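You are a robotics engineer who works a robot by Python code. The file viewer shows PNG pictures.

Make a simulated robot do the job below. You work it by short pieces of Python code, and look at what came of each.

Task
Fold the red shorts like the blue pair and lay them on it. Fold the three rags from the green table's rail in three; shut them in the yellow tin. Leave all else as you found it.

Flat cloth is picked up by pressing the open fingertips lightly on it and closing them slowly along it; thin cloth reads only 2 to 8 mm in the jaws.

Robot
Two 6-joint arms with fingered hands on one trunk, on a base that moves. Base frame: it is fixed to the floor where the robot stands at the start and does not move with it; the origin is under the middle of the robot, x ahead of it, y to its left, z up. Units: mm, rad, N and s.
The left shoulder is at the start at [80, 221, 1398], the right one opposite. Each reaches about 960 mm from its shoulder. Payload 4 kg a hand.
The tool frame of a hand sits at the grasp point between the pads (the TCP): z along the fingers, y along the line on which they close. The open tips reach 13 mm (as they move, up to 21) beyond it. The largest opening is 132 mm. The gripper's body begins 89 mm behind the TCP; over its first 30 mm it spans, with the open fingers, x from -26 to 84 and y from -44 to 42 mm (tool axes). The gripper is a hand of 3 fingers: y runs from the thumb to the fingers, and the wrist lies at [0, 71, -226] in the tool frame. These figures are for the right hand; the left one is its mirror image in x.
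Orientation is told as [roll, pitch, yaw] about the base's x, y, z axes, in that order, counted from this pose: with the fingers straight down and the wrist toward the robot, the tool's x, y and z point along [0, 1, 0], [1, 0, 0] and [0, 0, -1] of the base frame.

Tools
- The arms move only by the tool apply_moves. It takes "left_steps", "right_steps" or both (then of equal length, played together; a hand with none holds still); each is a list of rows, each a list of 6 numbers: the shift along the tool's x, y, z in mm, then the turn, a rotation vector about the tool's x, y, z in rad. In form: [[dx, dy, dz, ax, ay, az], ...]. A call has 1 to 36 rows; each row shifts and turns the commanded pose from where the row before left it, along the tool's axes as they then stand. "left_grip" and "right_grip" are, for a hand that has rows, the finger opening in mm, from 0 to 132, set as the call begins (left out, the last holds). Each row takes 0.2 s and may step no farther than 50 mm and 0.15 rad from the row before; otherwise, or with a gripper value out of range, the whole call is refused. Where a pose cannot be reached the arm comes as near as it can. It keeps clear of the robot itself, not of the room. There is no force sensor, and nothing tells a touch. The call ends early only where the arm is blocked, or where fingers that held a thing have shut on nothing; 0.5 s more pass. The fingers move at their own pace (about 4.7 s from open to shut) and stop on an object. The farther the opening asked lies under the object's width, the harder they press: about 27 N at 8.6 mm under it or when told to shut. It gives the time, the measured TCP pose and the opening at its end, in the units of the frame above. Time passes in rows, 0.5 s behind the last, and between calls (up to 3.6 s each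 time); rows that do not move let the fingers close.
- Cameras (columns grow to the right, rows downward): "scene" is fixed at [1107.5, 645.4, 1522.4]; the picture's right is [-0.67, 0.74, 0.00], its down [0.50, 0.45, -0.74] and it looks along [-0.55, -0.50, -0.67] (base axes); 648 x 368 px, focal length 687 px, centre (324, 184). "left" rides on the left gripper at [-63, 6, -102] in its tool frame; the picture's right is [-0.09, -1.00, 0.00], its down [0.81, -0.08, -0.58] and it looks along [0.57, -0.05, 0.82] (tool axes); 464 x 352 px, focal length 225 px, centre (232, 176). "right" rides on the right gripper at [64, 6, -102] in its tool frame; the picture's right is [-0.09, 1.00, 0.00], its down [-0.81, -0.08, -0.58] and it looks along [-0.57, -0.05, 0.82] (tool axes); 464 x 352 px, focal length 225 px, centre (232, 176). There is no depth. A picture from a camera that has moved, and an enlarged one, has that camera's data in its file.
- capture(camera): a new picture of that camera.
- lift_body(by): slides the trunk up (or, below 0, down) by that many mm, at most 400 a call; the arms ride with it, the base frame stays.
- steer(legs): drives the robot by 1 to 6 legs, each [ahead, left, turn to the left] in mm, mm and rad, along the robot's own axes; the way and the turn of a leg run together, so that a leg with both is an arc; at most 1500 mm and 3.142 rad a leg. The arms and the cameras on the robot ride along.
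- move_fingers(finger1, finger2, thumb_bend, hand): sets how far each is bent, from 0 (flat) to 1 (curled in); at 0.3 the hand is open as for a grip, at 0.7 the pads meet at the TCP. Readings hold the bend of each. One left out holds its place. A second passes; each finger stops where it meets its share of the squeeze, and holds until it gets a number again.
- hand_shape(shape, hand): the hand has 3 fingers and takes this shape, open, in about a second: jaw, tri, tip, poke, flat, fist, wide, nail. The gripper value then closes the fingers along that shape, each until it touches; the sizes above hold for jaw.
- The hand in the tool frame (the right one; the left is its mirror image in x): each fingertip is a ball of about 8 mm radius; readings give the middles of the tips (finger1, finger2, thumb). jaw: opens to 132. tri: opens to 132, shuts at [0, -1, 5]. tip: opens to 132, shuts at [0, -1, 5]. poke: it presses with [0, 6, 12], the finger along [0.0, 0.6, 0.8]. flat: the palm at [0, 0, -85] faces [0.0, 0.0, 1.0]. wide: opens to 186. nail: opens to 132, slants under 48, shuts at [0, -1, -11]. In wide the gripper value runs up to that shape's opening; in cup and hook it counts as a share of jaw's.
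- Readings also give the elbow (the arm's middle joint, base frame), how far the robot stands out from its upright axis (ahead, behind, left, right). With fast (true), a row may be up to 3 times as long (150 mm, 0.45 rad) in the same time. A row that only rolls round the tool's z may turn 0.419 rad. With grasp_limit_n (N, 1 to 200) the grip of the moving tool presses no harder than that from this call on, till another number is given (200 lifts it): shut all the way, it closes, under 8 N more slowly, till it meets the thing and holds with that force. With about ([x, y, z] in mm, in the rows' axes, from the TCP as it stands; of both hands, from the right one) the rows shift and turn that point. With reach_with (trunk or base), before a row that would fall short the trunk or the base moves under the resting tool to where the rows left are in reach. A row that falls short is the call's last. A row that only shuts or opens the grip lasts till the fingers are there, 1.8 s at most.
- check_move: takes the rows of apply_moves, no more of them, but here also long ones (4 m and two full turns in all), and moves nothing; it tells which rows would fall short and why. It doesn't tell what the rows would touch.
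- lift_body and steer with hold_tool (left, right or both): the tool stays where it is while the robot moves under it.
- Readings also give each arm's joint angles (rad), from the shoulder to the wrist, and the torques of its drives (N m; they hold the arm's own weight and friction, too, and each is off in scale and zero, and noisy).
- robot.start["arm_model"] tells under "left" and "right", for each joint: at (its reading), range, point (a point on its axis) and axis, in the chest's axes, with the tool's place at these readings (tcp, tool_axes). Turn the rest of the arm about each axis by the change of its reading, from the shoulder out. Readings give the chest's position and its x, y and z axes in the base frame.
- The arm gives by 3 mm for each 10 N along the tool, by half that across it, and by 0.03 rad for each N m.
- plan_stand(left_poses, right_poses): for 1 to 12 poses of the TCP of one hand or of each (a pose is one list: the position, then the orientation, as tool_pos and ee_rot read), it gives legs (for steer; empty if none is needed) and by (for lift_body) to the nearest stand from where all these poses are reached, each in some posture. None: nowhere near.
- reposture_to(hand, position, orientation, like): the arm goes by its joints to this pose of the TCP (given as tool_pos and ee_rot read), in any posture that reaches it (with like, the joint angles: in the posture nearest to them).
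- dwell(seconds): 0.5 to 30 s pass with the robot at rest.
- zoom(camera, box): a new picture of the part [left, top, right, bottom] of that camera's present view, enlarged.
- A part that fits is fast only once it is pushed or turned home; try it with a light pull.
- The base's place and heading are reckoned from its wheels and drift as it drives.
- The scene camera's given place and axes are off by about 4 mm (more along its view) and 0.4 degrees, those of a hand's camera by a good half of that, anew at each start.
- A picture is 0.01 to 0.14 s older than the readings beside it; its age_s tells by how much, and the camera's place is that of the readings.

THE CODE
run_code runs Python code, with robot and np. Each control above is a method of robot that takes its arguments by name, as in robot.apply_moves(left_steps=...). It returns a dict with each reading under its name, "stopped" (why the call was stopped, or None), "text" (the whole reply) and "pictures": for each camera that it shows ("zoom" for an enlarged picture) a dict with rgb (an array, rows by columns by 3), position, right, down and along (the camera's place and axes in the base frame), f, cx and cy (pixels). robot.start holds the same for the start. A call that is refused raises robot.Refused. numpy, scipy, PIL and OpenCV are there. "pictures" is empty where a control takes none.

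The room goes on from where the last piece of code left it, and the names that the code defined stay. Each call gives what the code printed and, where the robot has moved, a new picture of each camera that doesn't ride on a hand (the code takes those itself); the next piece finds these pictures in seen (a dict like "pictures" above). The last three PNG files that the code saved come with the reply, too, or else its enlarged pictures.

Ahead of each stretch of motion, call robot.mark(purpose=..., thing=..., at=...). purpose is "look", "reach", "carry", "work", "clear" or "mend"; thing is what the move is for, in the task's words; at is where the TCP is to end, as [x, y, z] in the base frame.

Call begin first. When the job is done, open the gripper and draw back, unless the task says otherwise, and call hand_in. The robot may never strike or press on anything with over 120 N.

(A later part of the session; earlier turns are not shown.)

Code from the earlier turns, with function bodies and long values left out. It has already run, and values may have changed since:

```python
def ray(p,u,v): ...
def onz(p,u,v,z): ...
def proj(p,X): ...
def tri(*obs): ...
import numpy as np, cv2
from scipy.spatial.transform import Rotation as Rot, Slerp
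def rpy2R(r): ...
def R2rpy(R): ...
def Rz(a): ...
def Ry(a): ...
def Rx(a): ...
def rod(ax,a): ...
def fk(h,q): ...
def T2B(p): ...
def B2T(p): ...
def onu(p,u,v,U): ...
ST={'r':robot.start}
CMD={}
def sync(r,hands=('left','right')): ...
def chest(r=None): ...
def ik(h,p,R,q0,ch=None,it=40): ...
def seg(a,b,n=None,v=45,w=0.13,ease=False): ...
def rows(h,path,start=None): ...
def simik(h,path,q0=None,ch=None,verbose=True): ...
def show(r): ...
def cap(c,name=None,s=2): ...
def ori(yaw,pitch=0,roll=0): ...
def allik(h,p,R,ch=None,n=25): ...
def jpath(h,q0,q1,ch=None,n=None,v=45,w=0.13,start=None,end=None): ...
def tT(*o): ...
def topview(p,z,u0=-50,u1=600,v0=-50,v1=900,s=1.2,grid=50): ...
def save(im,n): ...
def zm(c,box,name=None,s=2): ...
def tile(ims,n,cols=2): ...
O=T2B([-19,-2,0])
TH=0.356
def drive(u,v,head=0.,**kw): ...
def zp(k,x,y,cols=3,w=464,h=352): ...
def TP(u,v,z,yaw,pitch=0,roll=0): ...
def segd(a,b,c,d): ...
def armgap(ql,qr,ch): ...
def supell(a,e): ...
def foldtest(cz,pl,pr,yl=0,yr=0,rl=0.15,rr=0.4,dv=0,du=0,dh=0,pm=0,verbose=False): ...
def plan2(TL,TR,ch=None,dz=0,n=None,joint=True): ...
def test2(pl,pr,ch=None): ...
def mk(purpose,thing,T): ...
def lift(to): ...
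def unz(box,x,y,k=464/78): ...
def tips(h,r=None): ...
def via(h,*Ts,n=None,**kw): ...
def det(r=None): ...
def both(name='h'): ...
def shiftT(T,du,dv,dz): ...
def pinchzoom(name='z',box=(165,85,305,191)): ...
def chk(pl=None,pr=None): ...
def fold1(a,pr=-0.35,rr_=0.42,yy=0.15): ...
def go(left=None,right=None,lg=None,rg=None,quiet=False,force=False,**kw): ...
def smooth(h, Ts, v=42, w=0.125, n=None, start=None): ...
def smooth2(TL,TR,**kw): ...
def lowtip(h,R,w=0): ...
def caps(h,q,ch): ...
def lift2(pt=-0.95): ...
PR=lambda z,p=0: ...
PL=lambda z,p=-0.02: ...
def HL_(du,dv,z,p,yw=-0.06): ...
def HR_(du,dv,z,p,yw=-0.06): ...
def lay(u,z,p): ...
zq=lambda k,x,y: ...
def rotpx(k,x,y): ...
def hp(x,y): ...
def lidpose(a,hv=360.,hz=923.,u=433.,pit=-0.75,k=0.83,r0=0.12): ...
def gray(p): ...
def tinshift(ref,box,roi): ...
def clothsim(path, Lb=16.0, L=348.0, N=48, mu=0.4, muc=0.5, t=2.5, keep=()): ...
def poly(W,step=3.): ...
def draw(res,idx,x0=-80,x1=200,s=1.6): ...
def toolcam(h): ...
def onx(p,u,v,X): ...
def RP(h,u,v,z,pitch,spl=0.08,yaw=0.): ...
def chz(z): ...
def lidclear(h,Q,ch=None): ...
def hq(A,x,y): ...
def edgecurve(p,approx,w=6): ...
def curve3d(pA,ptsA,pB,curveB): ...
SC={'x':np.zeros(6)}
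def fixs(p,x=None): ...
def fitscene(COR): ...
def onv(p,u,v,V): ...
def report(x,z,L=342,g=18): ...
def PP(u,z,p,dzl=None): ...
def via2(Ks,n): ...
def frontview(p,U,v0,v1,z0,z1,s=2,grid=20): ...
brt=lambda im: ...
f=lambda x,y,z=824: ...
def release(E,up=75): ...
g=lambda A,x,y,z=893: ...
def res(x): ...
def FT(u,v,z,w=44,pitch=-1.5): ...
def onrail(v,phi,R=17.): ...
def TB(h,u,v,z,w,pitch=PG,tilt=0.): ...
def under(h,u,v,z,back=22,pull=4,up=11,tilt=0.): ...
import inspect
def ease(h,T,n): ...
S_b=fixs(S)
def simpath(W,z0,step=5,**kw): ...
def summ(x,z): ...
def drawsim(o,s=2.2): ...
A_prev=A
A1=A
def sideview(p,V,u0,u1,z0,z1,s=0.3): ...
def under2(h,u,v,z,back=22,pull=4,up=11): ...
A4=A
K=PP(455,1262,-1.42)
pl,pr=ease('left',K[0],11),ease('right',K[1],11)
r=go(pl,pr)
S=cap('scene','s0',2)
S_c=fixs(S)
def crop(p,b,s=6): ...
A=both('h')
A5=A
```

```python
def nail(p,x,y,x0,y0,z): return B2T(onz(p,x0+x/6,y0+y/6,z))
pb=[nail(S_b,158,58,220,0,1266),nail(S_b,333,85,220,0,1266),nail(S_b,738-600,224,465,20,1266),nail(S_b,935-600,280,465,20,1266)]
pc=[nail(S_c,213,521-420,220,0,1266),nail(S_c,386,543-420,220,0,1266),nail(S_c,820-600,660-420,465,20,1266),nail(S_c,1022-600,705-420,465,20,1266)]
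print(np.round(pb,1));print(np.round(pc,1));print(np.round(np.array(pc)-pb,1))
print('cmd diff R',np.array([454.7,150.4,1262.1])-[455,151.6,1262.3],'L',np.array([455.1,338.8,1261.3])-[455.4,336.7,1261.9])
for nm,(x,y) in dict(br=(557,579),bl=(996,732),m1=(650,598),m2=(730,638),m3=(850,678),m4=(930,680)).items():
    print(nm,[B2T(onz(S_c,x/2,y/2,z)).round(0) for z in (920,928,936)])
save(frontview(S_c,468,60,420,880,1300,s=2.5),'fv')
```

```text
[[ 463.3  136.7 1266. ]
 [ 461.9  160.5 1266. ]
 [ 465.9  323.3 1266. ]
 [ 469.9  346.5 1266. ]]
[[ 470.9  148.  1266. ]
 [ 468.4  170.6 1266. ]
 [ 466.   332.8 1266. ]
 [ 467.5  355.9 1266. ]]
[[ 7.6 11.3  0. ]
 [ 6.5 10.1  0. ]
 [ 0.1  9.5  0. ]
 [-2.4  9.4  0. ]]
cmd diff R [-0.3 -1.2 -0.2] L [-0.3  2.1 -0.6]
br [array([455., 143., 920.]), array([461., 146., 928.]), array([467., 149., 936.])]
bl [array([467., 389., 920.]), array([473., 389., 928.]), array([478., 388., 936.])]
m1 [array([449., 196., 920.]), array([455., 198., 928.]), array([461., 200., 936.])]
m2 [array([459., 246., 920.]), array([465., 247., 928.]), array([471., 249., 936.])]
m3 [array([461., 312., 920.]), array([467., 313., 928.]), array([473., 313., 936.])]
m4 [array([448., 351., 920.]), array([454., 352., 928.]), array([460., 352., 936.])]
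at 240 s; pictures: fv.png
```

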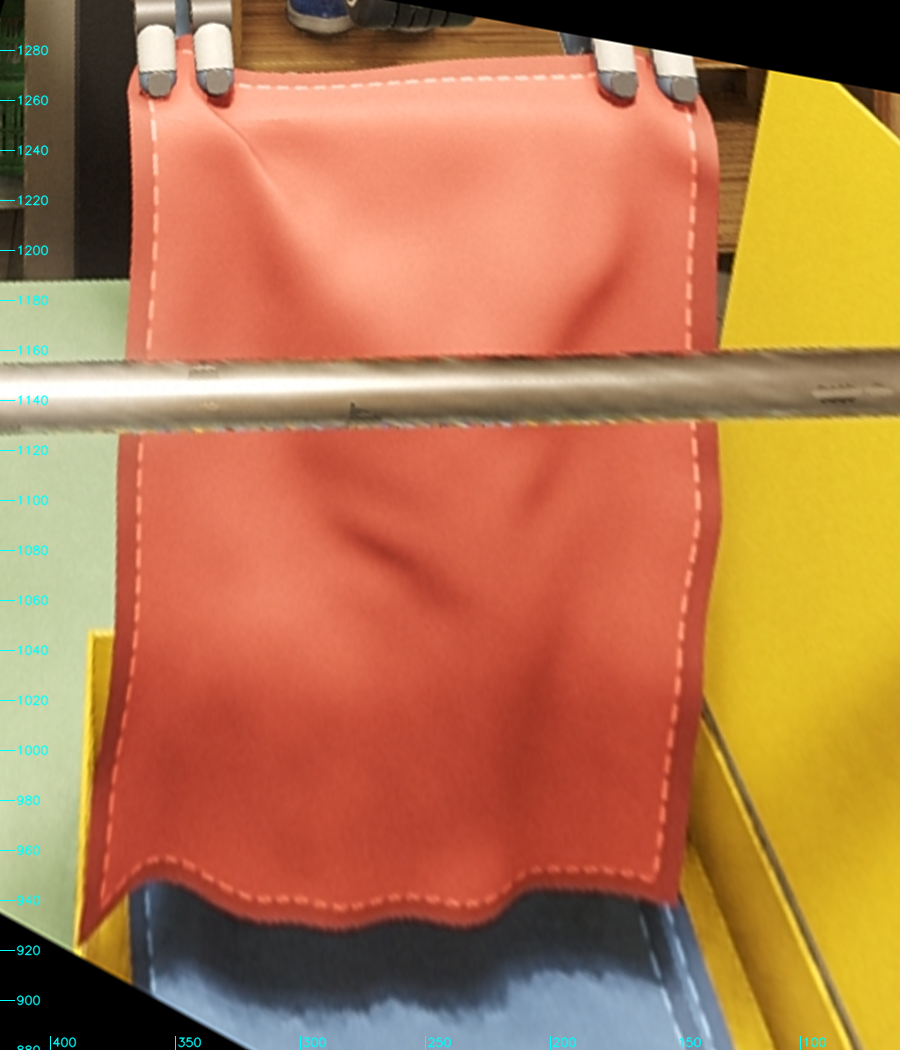

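```python
det()
from scipy.optimize import least_squares
sift=cv2.SIFT_create(contrastThreshold=0.02)
def feats(p):
    g=cv2.resize(cv2.cvtColor(p['rgb'],cv2.COLOR_RGB2GRAY),None,fx=2,fy=2,interpolation=cv2.INTER_CUBIC)
    k,d=sift.detectAndCompute(g,None);return (np.array([q.pt for q in k])+0.5)/2,d
def match(p,q):
    a,da=feats(p);b,db=feats(q);m=cv2.BFMatcher().knnMatch(da,db,k=2)
    M=np.array([[*a[x.queryIdx],*b[x.trainIdx]] for x,y in m if x.distance<0.7*y.distance])
    return M[np.hypot(M[:,0]-M[:,2],M[:,1]-M[:,3])>6]
def moved(p,x):
    # camera p carried by a correction (du,dv,dtheta) about the point (455,245) of the table
    c=T2B([455,245,0]);R=Rz(x[2]/1000);q=dict(p)
    q['position']=c+R@(np.array(p['position'])-c)+Rz(TH)@[x[0],x[1],0]
    for k in ['right','down','along']: q[k]=R@np.array(p[k])
    return q
pairs=[]
for o in (A1,A_prev):
    for n_ in (A4,A5):
        for c in ['left','right']:
            M=match(o[c],n_[c]);pairs.append((o[c],n_[c],M));print(c,len(M),end='; ')
def epi(p,q,M):
    o1=np.array(p['position']);o2=np.array(q['position']);b=o2-o1
    d1=np.array([ray(p,x,y)[1] for x,y in M[:,:2]]);d2=np.array([ray(q,x,y)[1] for x,y in M[:,2:]])
    d1/=np.linalg.norm(d1,axis=1)[:,None];d2/=np.linalg.norm(d2,axis=1)[:,None]
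    n=np.cross(b,d1);n/=np.linalg.norm(n,axis=1)[:,None]
    return (n*d2).sum(1)*225
f=lambda x:np.concatenate([epi(p,moved(q,x),M) for p,q,M in pairs if len(M)])
s=least_squares(f,[3,10,0],loss='cauchy',f_scale=0.5);print('\n',s.x,np.median(np.abs(s.fun)),np.sqrt(np.diag(np.linalg.inv(s.jac.T@s.jac)))*0.4)
```

```text
left tips [[462.1, 326.3, 1264.7], [462.6, 350.7, 1264.6], [460.0, 338.6, 1256.3]] [0.7, 0.71, 0.7] tq [2.33, 17.51, 0.63, 4.35, -0.48, 0.68, 0.21]
right tips [[460.1, 162.7, 1264.3], [462.0, 138.9, 1262.6], [457.4, 150.7, 1253.5]] [0.72, 0.72, 0.7] tq [-2.1, 18.95, -1.47, 4.06, -0.27, 0.84, -0.06]
left 153; right 143; left 118; right 107; left 33; right 34; left 53; right 28; 
 [3.827 5.572 6.271] 1.9823694505704377 [0.843 0.438 0.259]
at 240 s; pictures: none, as the robot has not moved
```

```python
d=Rz(TH)@np.array([-0.5,7.5,0]);O_old=O.copy();O=O-d;SC['x']=np.array(SC['x'],float);SC['x'][:3]-=d
print(B2T(CMD['left'][0]),B2T(CMD['right'][0]))
S=cap('scene','s0',2);S_c=fixs(S)
save(frontview(S_c,468,60,420,880,1300,s=2.5),'fv')
```

```text
[ 454.5  346.5 1262. ] [ 454.5  158.5 1262. ]
at 240 s; pictures: s0.png, fv.png
```

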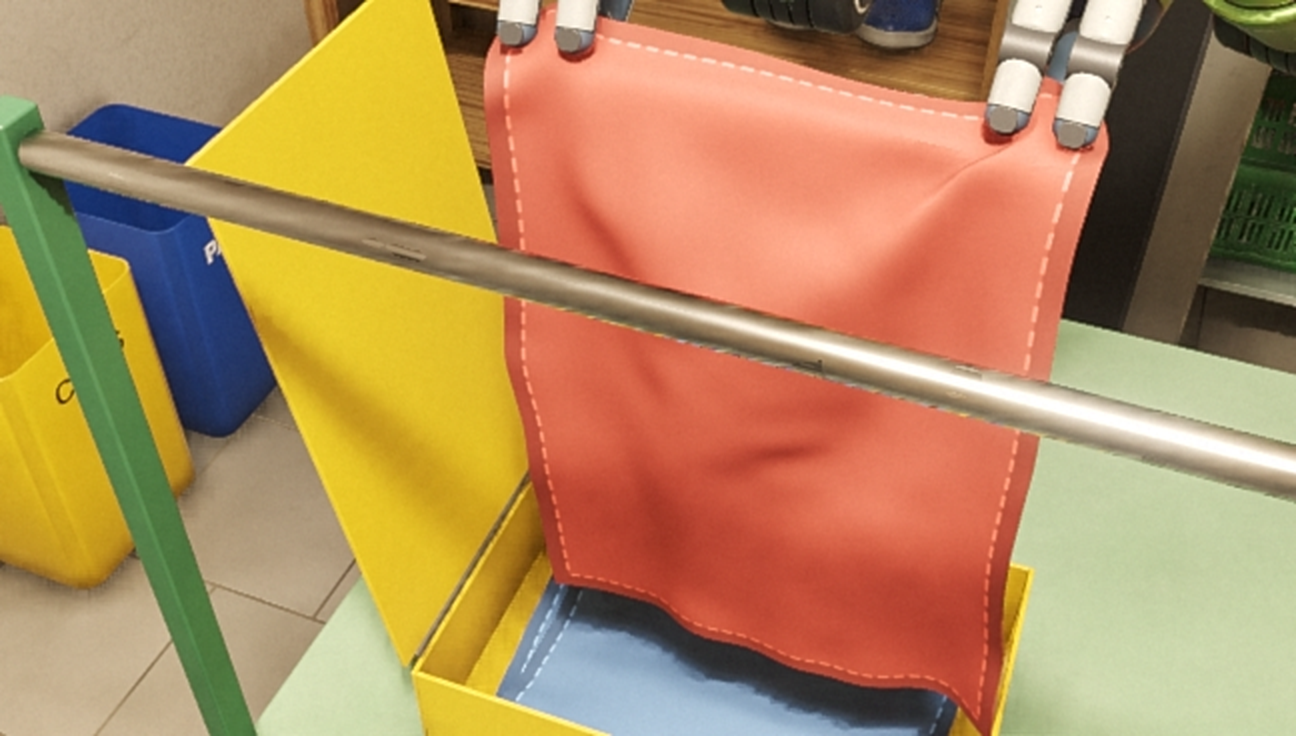

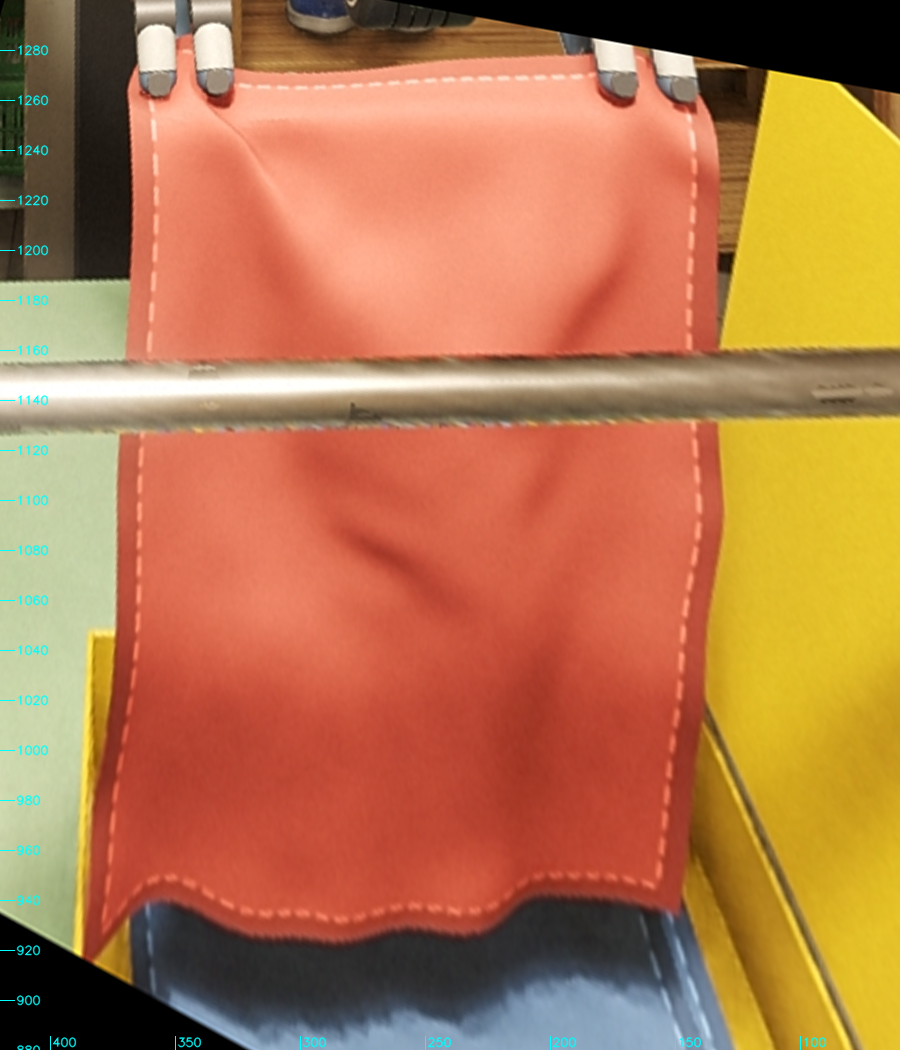

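```python
VL,VR,DZL=337,148,-9
K=PP(474,1246,-1.37)
pl,pr=ease('left',K[0],4),ease('right',K[1],4)
mk('carry','red rag',K[1])
r=go(pl,pr)
S=cap('scene');S_c=fixs(S)
save(frontview(S_c,487,60,420,860,1280,s=2.5),'fv')
```

```text
t 241.6 stopped None chest [-9.4, 223.1, 1386.4]
left T [ 474.1  336.6 1241.4] err [ 0.1 -0.4 -0.1] rot err [-0.004 -0.001  0.002] w 0.0 q [-0.46  0.74  0.    1.64 -0.23 -1.73  0.29]
right T [ 473.2  147.8 1250.3] err [-0.8 -0.2 -0.2] rot err [ 0.001 -0.002  0.002] w 0.0 q [ 0.05  0.65  0.    1.86  0.1  -1.84 -0.07]
at 242 s; pictures: scene, fv.png
```

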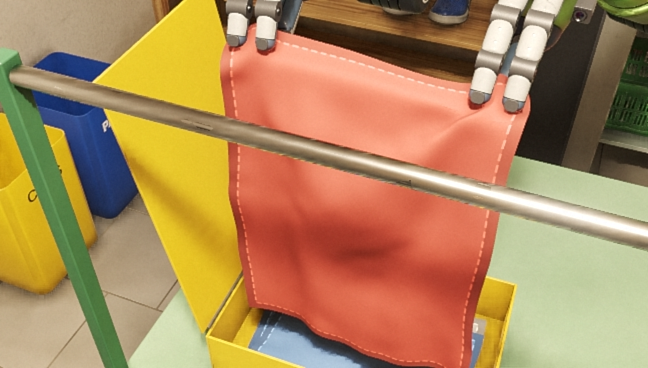

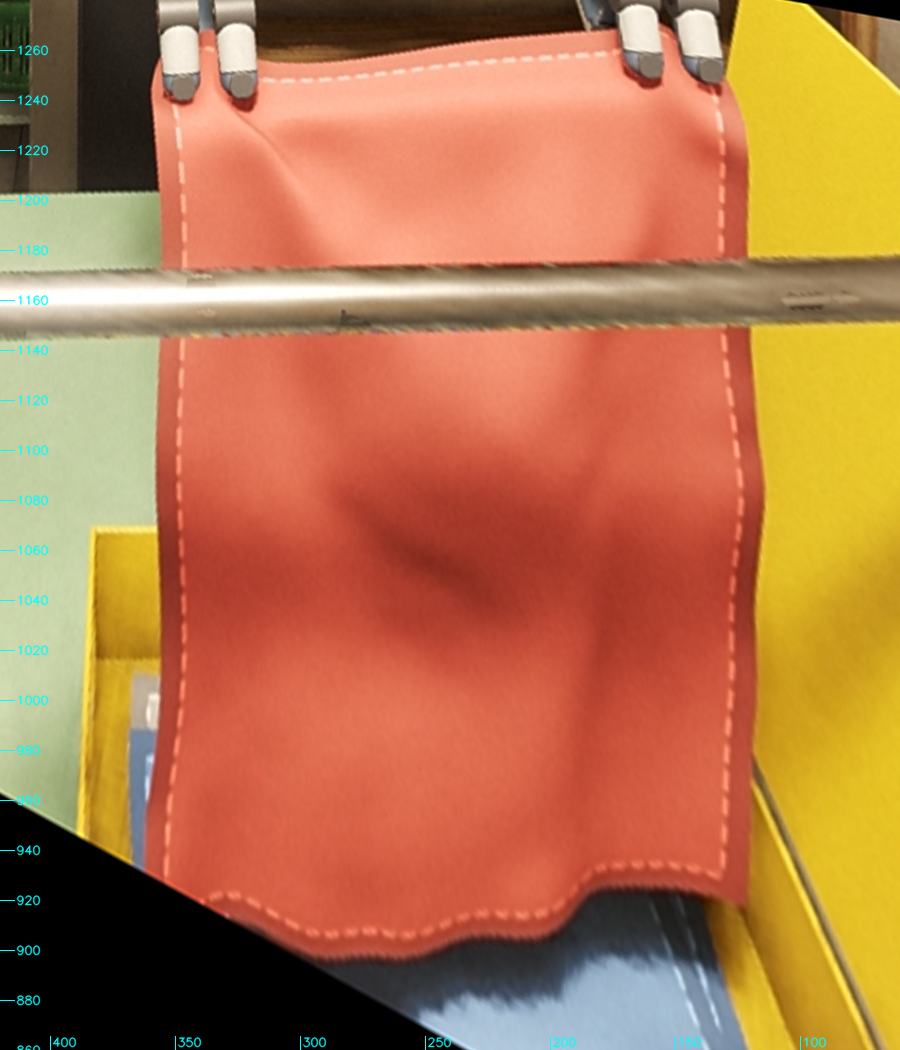

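```python
Ks=[PP(484,1222,-1.34),PP(492,1198,-1.28),PP(491,1180,-1.27),PP(444,1158,-1.2),PP(364,1081,-1.06)]
pl,pr=via2(Ks,[2,2,2,4,6]);Ql,Qr=test2(pl,pr);print(lidclear('right',Qr))
mk('work','red rag',Ks[-1][1])
r=go(pl,pr)
S=cap('scene');Sf=fixs(S);Z=zm('scene',[200,200,520,368],'z',2)
save(topview(Sf,853,280,560,40,440,s=2.5),'tv')
```

```text
left n 16 maxerr 0.2 minmarg [1.35 1.41 0.78 2.65 0.12 2.6 ] maxstep 0.04 end [-0.51  0.45  0.    1.79 -0.13 -1.89  0.4 ]
right n 16 maxerr 0.2 minmarg [1.81 1.49 0.55 2.77 0.02 2.92] maxstep 0.04 end [ 0.06  0.34  0.    2.01  0.09 -1.99 -0.08]
gap [35. 35. 35. 35. 35. 35. 35. 35. 35. 35. 35. 35. 35. 35. 35. 35.]
[71, 67, 65, 62, 59, 56, 56, 55, 56, 57, 55, 55, 56, 59, 63, 65]
t 245.4 stopped None chest [-10.5, 222.9, 1386.4]
left T [ 363.9  336.8 1075.9] err [-0.1 -0.2 -0.6] rot err [-0.001 -0.003  0.002] w 0.0 q [-0.52  0.45  0.    1.79 -0.13 -1.89  0.4 ]
right T [ 363.2  147.7 1085.4] err [-0.8 -0.3 -0.1] rot err [-0.    -0.003 -0.003] w 0.0 q [ 0.06  0.33  0.    2.03  0.09 -1.99 -0.08]
at 245 s; pictures: scene, z.png, tv.png
```

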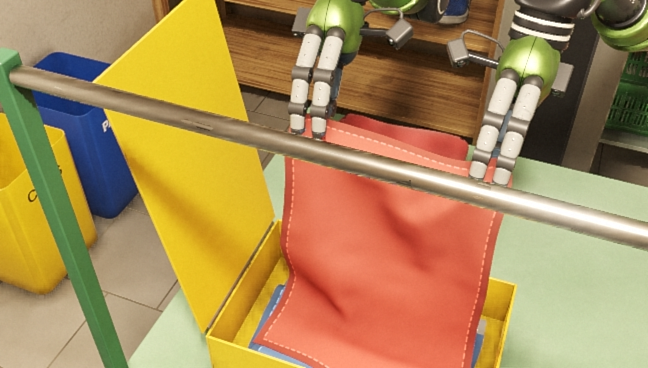

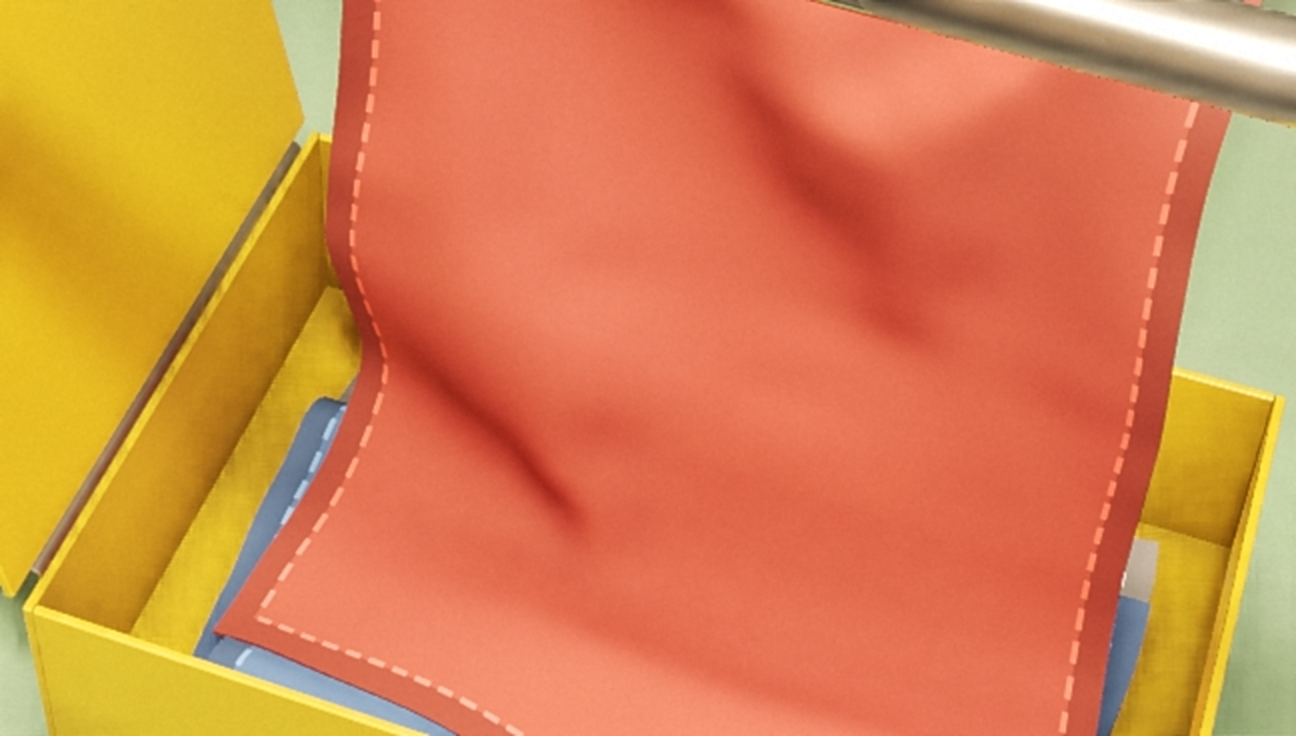

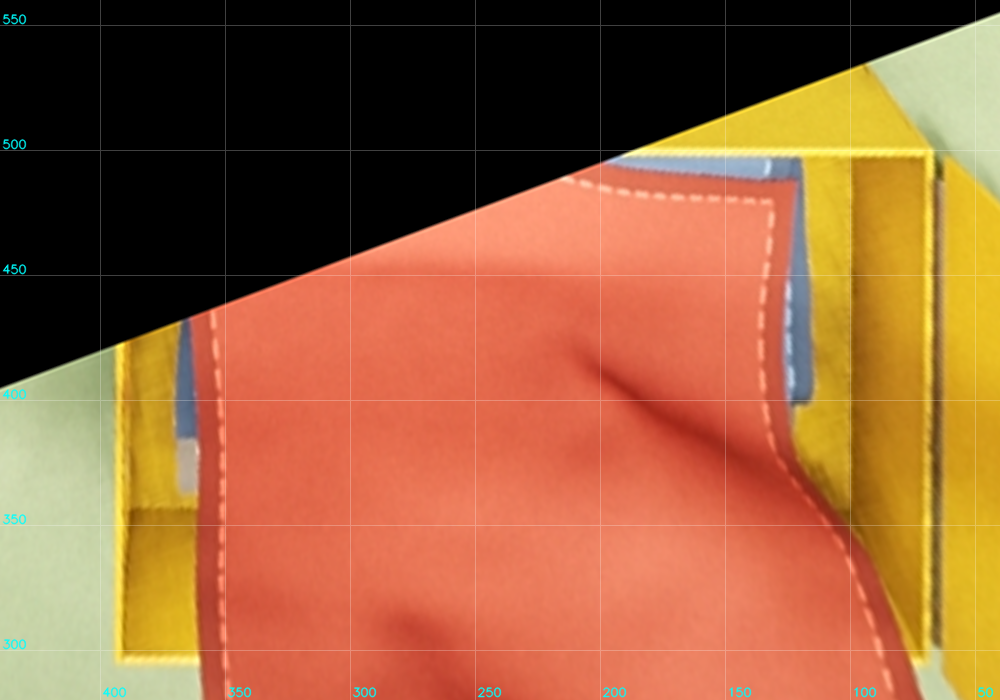

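```python
Ks=[PP(491,956,-0.92),PP(458,910,-0.7),PP(418,898,-0.47)]
pl,pr=via2(Ks,[8,4,4]);Ql,Qr=test2(pl,pr);print(lidclear('right',Qr))
mk('work','red rag',Ks[-1][1])
r=go(pl,pr);E=Ks[-1]
S=cap('scene');Sf=fixs(S);Z=zm('scene',[200,200,520,368],'z',2)
A=both('h')
tile([topview(A[c],858,300,560,60,420,s=2) for c in A],'tv')
```

```text
left n 16 maxerr 0.0 minmarg [1.37 1.3  0.65 2.72 0.16 2.61] maxstep 0.15 end [-0.38  0.86  0.    0.68  0.15 -1.74  0.35]
right n 16 maxerr 0.0 minmarg [1.81 1.49 0.64 2.78 0.04 2.91] maxstep 0.12 end [ 0.04  0.67  0.    1.06  0.05 -1.97 -0.08]
gap [35. 35. 35. 35. 35. 35. 35. 35. 35. 35. 35. 35. 35. 35. 35. 35.]
[57, 47, 40, 36, 33, 30, 27, 25, 24, 23, 22, 21, 21, 21, 21, 22]
t 249.3 stopped None chest [-9.1, 223.3, 1386.4]
left T [418.1 337.2 893. ] err [ 0.1  0.2 -0.5] rot err [ 0.003 -0.004  0.   ] w 0.0 q [-0.38  0.83  0.    0.74  0.14 -1.76  0.36]
right T [417.1 148.3 902.1] err [-0.9  0.3 -0.4] rot err [ 0.004  0.002 -0.003] w 0.0 q [ 0.04  0.65  0.    1.1   0.06 -1.98 -0.08]
at 249 s; pictures: scene, z.png, h.png, tv.png
```

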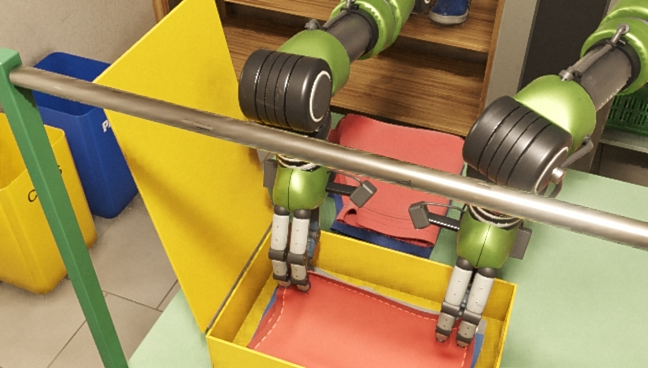

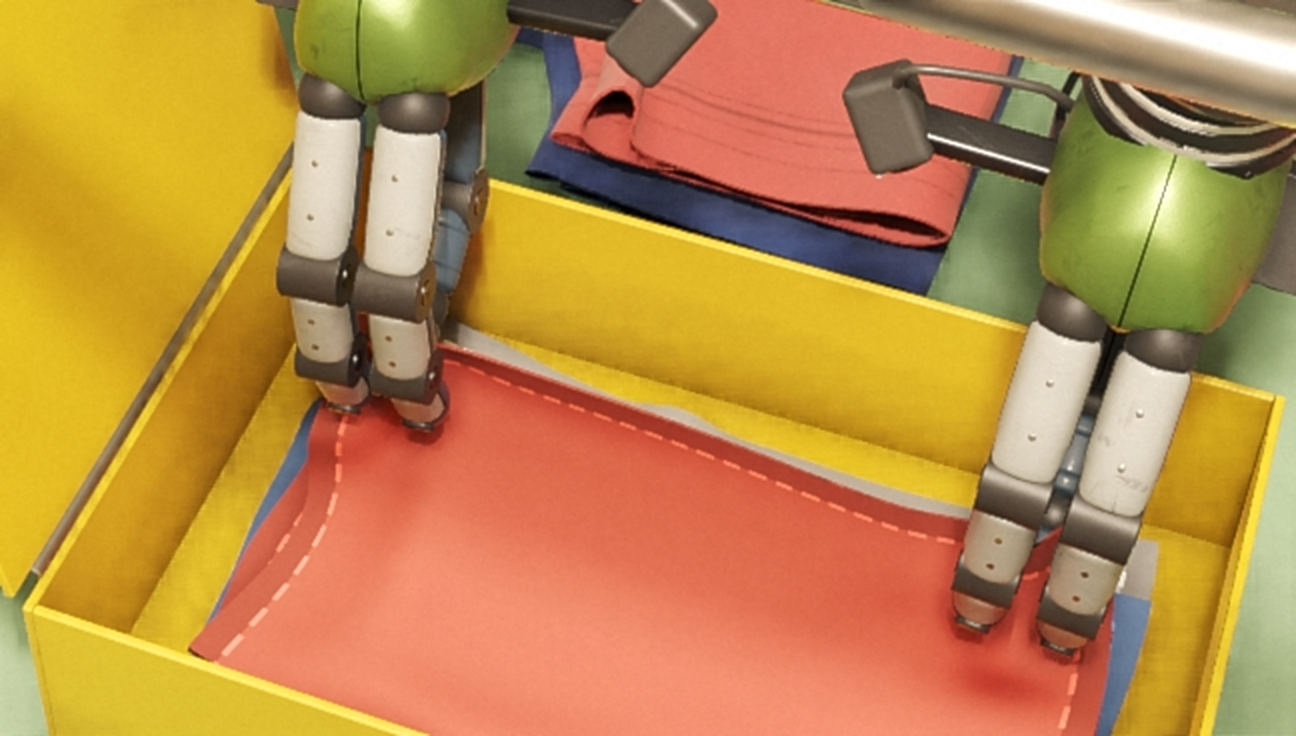

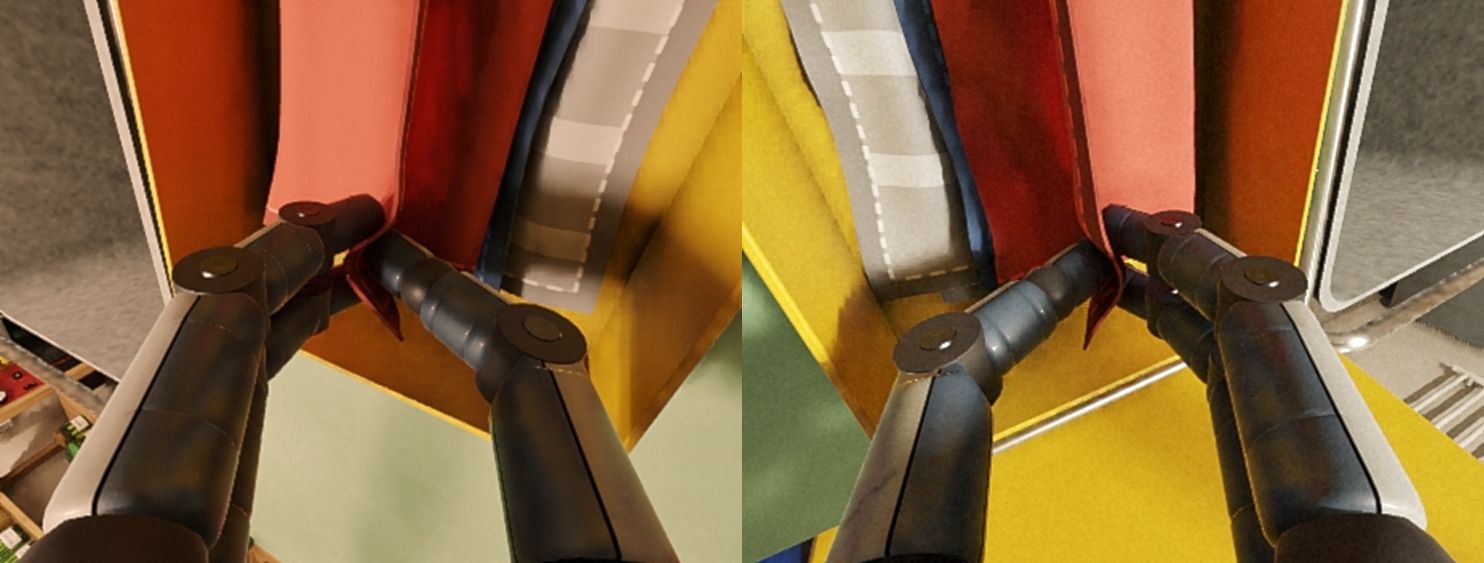

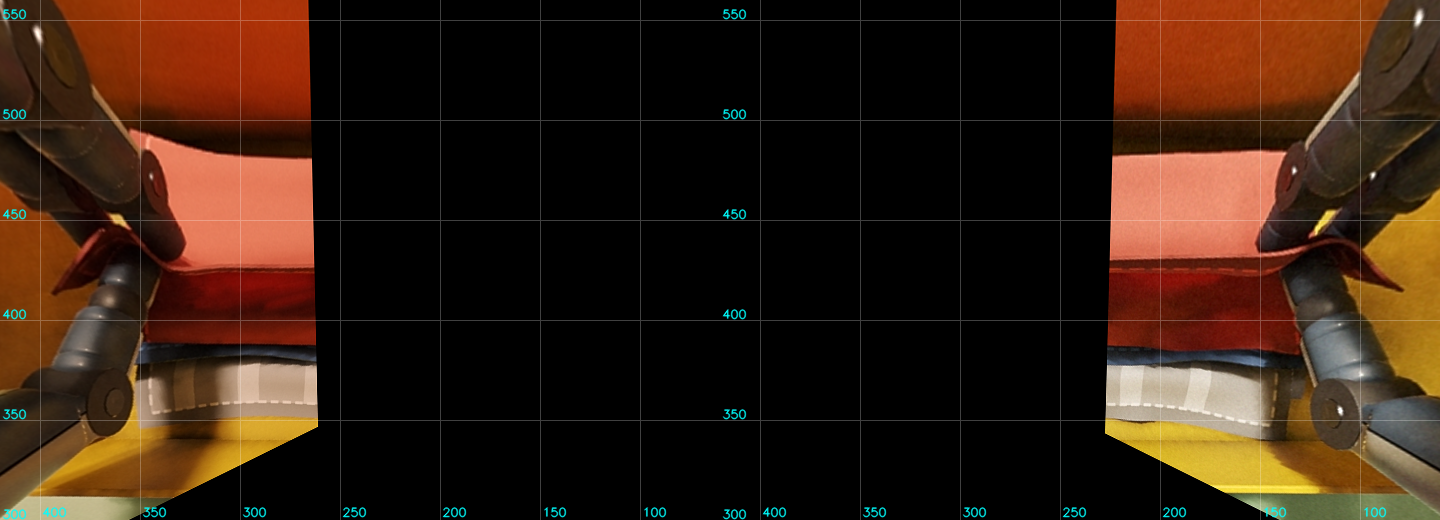

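```python
r=release(E,up=80)
S=cap('scene');Sf=fixs(S);Z=zm('scene',[200,200,520,368],'z',2)
A=both('h')
tile([topview(A[c],858,300,560,60,420,s=2) for c in A],'tv')
```

```text
left n 11 maxerr 0.1 minmarg [1.43 1.32 0.69 2.72 0.18 2.61] maxstep 0.15 end [-0.44  0.57  0.    1.38  0.01 -1.83  0.4 ]
right n 11 maxerr 0.1 minmarg [1.82 1.5  0.97 2.79 0.03 2.92] maxstep 0.12 end [ 0.04  0.46  0.    1.59  0.07 -1.95 -0.08]
gap [35. 35. 35. 35. 35. 35. 35. 35. 35. 35. 35.]
t 252.1 stopped None chest [-9.8, 223.0, 1386.4]
left T [399.7 337.3 972.5] err [-0.3  0.3 -1. ] rot err [-0.002  0.     0.001] w 30.0 q [-0.44  0.56  0.    1.39  0.01 -1.83  0.4 ]
right T [404.9 147.2 981.5] err [-1.1 -0.8 -1. ] rot err [ 0.001  0.002 -0.004] w 29.6 q [ 0.05  0.45  0.    1.61  0.07 -1.96 -0.08]
at 252 s; pictures: scene, z.png, h.png, tv.png
```

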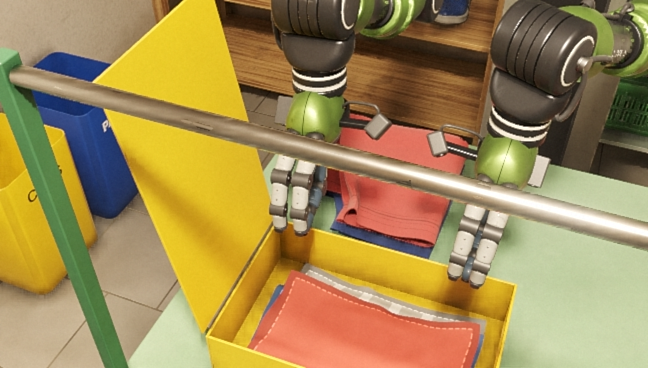

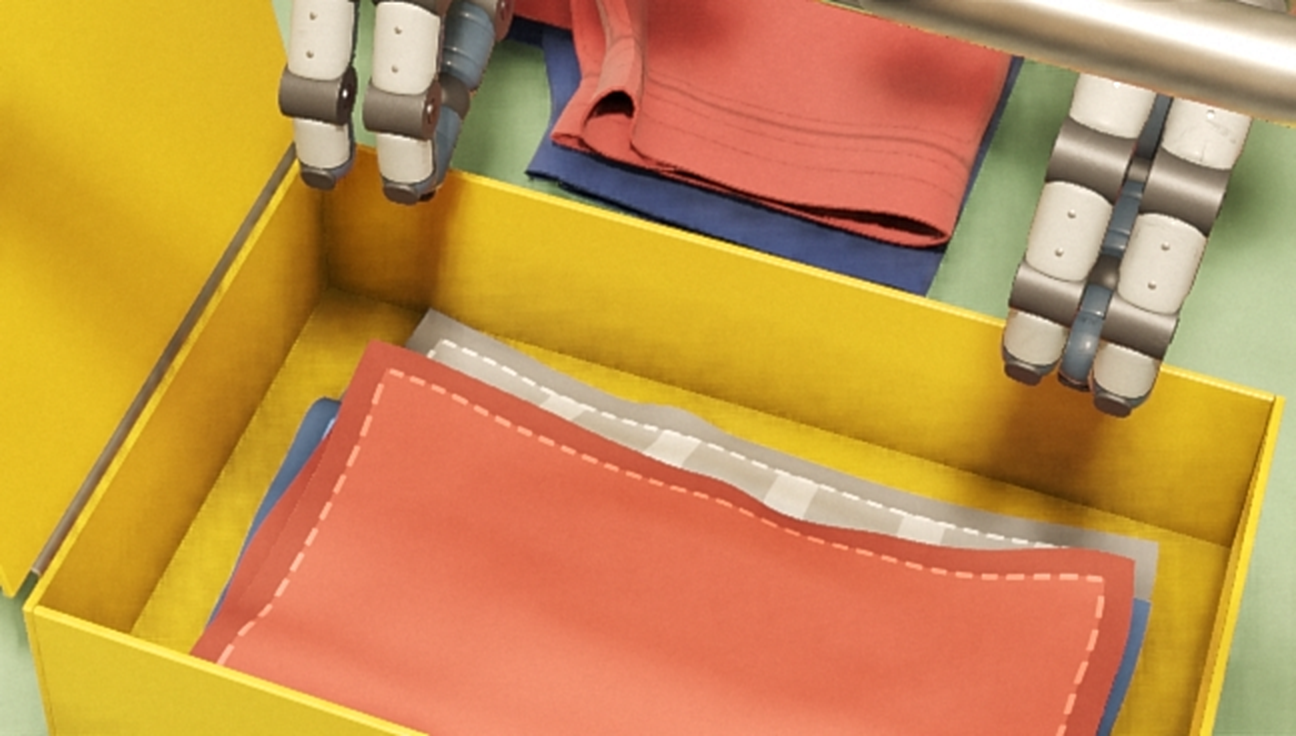

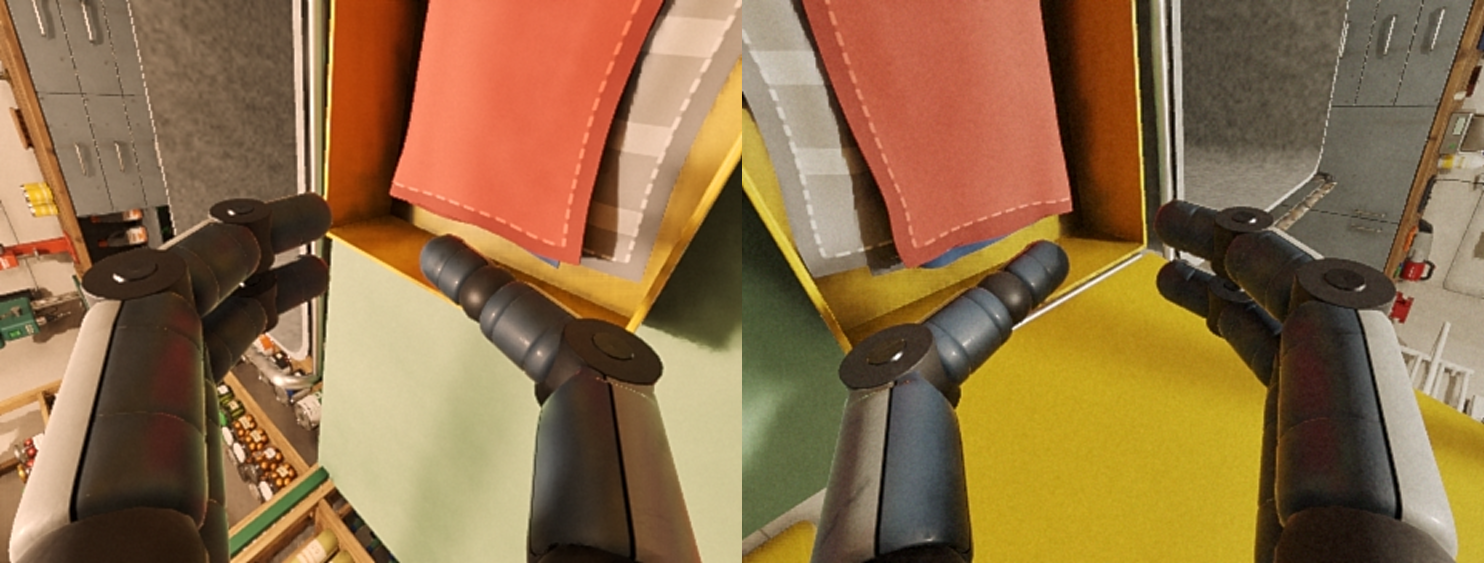

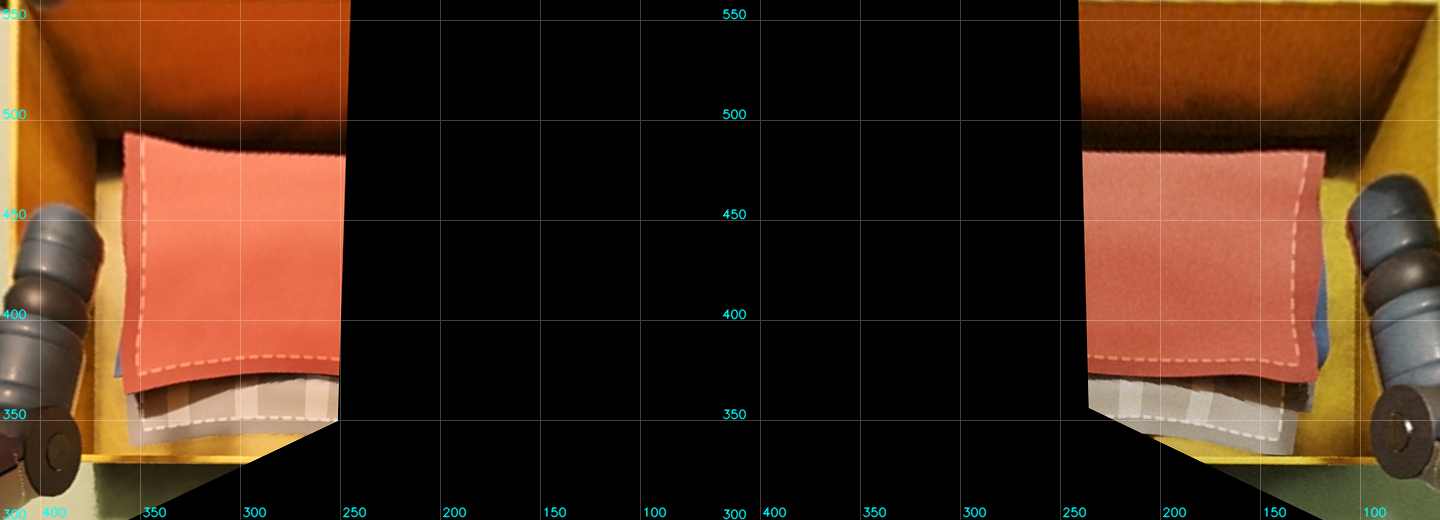

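```python
Zf=fixs(Z)
print('TL',tT((Zf,1133/2,560/2),hq(A,580,265)),'TR',tT((Zf,372/2,341/2),hq(A,907,268)))
print('far R',tT((Zf,190/2,652/2),hq(A,1072,208)))
print('tin far right rim',tT((Zf,28/2,608/2),hq(A,1146,246)),'hinge far end',tT((Zf,35/2,573/2),hq(A,1143,254)))
print('hinge near',B2T(onz(Zf,297/2,146/2,894)),'hinge far',B2T(onz(Zf,35/2,573/2,894)),'near left rim',B2T(onz(Zf,1283/2,397/2,893)),'far right rim',B2T(onz(Zf,26/2,608/2,893)))
S0=fixs(robot.start['pictures']['scene'])
print('lid far top',tT((Sf,94,81),(A5['right'],*hp(1073,387))) )
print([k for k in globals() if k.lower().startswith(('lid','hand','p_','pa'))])
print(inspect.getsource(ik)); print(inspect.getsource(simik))
```

```text
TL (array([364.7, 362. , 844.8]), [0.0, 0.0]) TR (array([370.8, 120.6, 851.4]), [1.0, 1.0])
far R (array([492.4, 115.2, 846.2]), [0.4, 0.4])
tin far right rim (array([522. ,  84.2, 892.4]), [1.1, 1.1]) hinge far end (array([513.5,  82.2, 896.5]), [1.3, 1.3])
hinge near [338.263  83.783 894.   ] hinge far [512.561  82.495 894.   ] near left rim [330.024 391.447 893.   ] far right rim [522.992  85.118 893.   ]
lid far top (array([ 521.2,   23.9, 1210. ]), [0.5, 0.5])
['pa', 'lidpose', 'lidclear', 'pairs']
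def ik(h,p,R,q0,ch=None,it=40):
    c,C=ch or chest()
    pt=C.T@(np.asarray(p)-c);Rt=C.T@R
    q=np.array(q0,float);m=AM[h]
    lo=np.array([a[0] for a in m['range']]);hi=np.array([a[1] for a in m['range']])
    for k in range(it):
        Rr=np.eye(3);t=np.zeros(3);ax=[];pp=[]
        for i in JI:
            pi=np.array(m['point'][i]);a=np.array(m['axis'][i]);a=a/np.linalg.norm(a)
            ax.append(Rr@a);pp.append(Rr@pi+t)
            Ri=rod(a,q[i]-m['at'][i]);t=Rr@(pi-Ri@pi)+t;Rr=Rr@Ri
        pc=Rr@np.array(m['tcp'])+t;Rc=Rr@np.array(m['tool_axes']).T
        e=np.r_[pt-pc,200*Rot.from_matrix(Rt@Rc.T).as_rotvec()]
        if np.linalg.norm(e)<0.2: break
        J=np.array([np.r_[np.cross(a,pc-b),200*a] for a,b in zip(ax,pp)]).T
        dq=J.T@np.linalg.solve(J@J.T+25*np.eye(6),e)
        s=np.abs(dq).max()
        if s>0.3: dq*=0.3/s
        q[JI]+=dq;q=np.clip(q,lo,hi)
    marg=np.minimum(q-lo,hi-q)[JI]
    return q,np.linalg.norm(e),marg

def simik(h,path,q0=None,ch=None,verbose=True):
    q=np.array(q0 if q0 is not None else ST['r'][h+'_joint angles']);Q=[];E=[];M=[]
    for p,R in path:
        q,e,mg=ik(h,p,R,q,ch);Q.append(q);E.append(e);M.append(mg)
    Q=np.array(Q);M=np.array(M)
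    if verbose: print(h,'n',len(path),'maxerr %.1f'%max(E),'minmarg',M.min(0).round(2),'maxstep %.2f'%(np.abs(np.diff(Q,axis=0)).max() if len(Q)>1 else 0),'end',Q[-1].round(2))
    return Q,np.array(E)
at 252 s; pictures: none, as the robot has not moved
```

```python
HV,HZ=83.,894.
def lidclear(h,Q,ch=None,a=1.745):
    ch=ch or chest();out=[]
    dl=np.array([0,np.cos(a),np.sin(a)]);nl=np.array([0,-np.sin(a),np.cos(a)])
    for q in Q:
        m=1e9
        for A_,B_,rr in caps(h,q,ch)[1:]:
            X=np.array([B2T(A_+(B_-A_)*s) for s in np.linspace(0,1,7)])-[0,HV,HZ]
            du=np.maximum(0,np.maximum(326-X[:,0],X[:,0]-524));s=X@dl;ds=np.maximum(0,np.maximum(-s,s-322))
            m=min(m,np.sqrt(du**2+ds**2+(X@nl)**2).min()-rr)
        out.append(round(m))
    return out
LP=lambda a,**k:lidpose(a,**{**dict(hv=356.,hz=923.,u=425.),**k})
T0=LP(1.745);print(B2T(T0[0]),(Rz(-TH)@T0[1]).round(2))
# joint postures along the arc, worked from the shut end where the posture is like the present one
q=np.array(ST['r']['right_joint angles']);Qa=[]
for T in seg(CMD['right'],LP(0))+[LP(a) for a in np.linspace(0,1.745,18)]:
    q,e,mg=ik('right',*T,q,it=100);Qa.append((q,e,mg))
for q,e,mg in Qa[-18::2]+[Qa[-1]]: print(q.round(2),round(e,1),mg.min().round(2))
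qend=Qa[-1][0]
pre=(T0[0]-T0[1][:,2]*55,T0[1]);qpre,e,mg=ik('right',*pre,qend,it=100);print('pre',B2T(pre[0]),qpre.round(2),e,mg)
```

```text
[ 421.592    3.463 1157.851] [[ 0.73  0.    0.68]
 [-0.68 -0.    0.73]
 [ 0.   -1.   -0.  ]]
[-0.22  0.35  0.    1.43  0.76 -1.    1.39] 0.0 1.01
[-0.15  0.35  0.    1.55  0.91 -1.07  1.44] 0.0 0.94
[-0.06  0.36  0.    1.62  1.08 -1.13  1.49] 0.0 0.88
[ 0.04  0.37  0.    1.66  1.26 -1.17  1.53] 0.0 0.84
[ 0.15  0.4   0.    1.65  1.45 -1.19  1.57] 0.0 0.81
[ 0.26  0.43  0.    1.6   1.64 -1.22  1.58] 0.0 0.79
[ 0.37  0.46  0.    1.51  1.83 -1.24  1.58] 0.0 0.77
[ 0.46  0.51  0.    1.37  2.01 -1.28  1.57] 0.0 0.73
[ 0.53  0.57  0.    1.17  2.18 -1.34  1.54] 0.0 0.66
[ 0.57  0.61  0.    1.04  2.26 -1.39  1.52] 0.0 0.6
pre [ 384.102  -36.78  1157.949] [ 0.66  0.58  0.    1.08  2.26 -1.45  1.59] 0.028047878741197102 [1.209 1.583 1.05  0.603 0.559 1.413]
at 252 s; pictures: none, as the robot has not moved
```

```python
from scipy.interpolate import splprep,splev
q0=np.array(ST['r']['right_joint angles']);n=24
jp=jpath('right',q0,qpre,n=n,start=CMD['right'],end=pre)
Wp=np.array([B2T(CMD['right'][0]),[330,135,1030],[272,80,1095],[285,0,1142],[335,-42,1156],B2T(pre[0])])
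tck,_=splprep(Wp.T,s=0,k=3)
ss=np.linspace(0,1,n+1)[1:];ss=0.6*ss+0.4*(3*ss**2-2*ss**3)
pos=np.array(splev(ss,tck)).T
pr=[(T2B(p),R) for p,(_,R) in zip(pos,jp)]
TLp=RP('left',230,590,1080,-1.0)
pl=seg(CMD['left'],TLp,14,ease=True)
Ql,Qr=test2(pl,pr);print(lidclear('right',Qr));print(pos.round(0)[::3]);print(chk(pl,pr))
print(np.round([Rot.from_matrix(a[1].T@b[1]).magnitude() for a,b in zip([CMD['right']]+pr,pr)],2))
print('tips',[np.round([B2T(p+R@np.array(t)) for t in ([12,31,5],[-12,31,5],[0,-31,5],[64,6,-102])]).tolist() for p,R in pr[5:20:3]])
```

```text
left n 24 maxerr 55.6 minmarg [1.44 1.21 0.14 2.77 0.   2.62] maxstep 0.10 end [ 0.04  0.06  0.    2.42  0.09 -2.01 -0.03]
right n 24 maxerr 4.4 minmarg [1.12 1.41 0.57 0.6  0.   1.41] maxstep 0.12 end [ 0.66  0.58  0.    1.08  2.26 -1.45  1.59]
gap [ 51.  71.  95. 123. 155. 190. 226. 264. 298. 322. 322. 322. 322. 322. 322. 322. 322. 322. 322. 322. 322. 322. 322. 322.]
[34, 34, 36, 39, 44, 46, 43, 41, 41, 41, 41, 39, 37, 36, 35, 36, 39, 43, 49, 55, 58, 59, 56, 51]
[[ 397.  148.  987.]
 [ 362.  144. 1008.]
 [ 320.  130. 1038.]
 [ 284.  102. 1075.]
 [ 268.   57. 1112.]
 [ 282.    5. 1140.]
 [ 318.  -34. 1154.]
 [ 360.  -45. 1158.]]
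left hand would fall short: row 7, 8, 9, 11, 13 (row 7: joint 5 at its end (1 is at the shoulder); short by 21.0 mm and 0.0 rad; the last pose is in reach with the trunk moved by 50.0 mm; with reach_with the robot looks for a place from which the rows are in reach)
[0.13 0.12 0.12 0.12 0.12 0.13 0.11 0.13 0.12 0.12 0.13 0.12 0.12 0.12 0.12 0.12 0.12 0.11 0.12 0.12 0.12 0.12 0.12 0.12]
tips [[[360.0, 126.0, 1046.0], [352.0, 109.0, 1031.0], [319.0, 158.0, 1009.0], [282.0, 158.0, 1134.0]], [[319.0, 94.0, 1075.0], [307.0, 83.0, 1056.0], [283.0, 141.0, 1053.0], [252.0, 108.0, 1175.0]], [[292.0, 48.0, 1102.0], [278.0, 46.0, 1083.0], [263.0, 104.0, 1101.0], [236.0, 38.0, 1210.0]], [[293.0, -5.0, 1123.0], [277.0, 1.0, 1106.0], [271.0, 51.0, 1144.0], [246.0, -45.0, 1228.0]], [[320.0, -47.0, 1132.0], [303.0, -36.0, 1119.0], [304.0, -0.0, 1171.0], [278.0, -117.0, 1222.0]]]
at 252 s; pictures: scene
```

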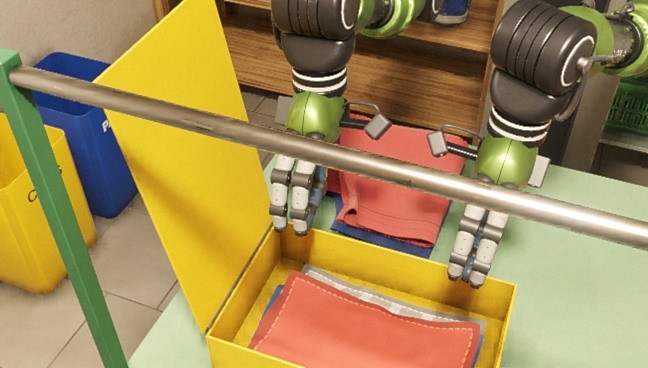

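```python
ax=Rz(TH)@np.array([0,1.,0])
pr2=[(p,Rot.from_rotvec(-0.10*np.sin(np.pi*min(1,(i+1)/18))**2*ax).as_matrix()@R) for i,(p,R) in enumerate(pr)]
TLp=RP('left',290,580,1080,-1.35)
pl=seg(CMD['left'],TLp,14,ease=True)
Ql,Qr=test2(pl,pr2);print(lidclear('right',Qr))
print(max(Rot.from_matrix(a[1].T@b[1]).magnitude() for a,b in zip([CMD['right']]+pr2,pr2)))
t=chk(pl,pr2);print(t)
if 'every row' in t:
    mk('reach','yellow tin lid',pre)
    r=go(pl,pr2,rg=44,grasp_limit_n=30)
    A=both('h');Hp=A['right']
```

```text
left n 24 maxerr 0.0 minmarg [1.44 1.11 0.26 2.8  0.16 2.62] maxstep 0.09 end [ 0.   -0.05  0.    2.3   0.06 -1.61 -0.04]
right n 24 maxerr 0.0 minmarg [1.12 1.36 0.55 0.6  0.04 1.41] maxstep 0.12 end [ 0.66  0.58  0.    1.08  2.26 -1.45  1.59]
gap [ 50.  70.  93. 121. 152. 186. 223. 261. 291. 322. 322. 322. 322. 322. 322. 322. 322. 322. 322. 322. 322. 322. 322. 322.]
[34, 34, 36, 40, 46, 46, 44, 42, 42, 42, 41, 40, 38, 36, 35, 36, 39, 43, 49, 55, 58, 59, 56, 51]
0.13700951989163462
every row is in reach
t 258.2 stopped None chest [-10.9, 222.4, 1386.4]
left T [ 289.9  579.8 1078.8] err [-0.1 -0.2 -1.2] rot err [ 0.003 -0.     0.003] w 30.0 q [-0.01 -0.05  0.    2.31  0.05 -1.61 -0.04]
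right T [ 382.   -37.9 1156.6] err [-2.1 -1.1 -1.3] rot err [ 0.001  0.002 -0.005] w 43.3 q [ 0.67  0.57  0.    1.1   2.26 -1.44  1.6 ]
at 258 s; pictures: scene, h.png
```

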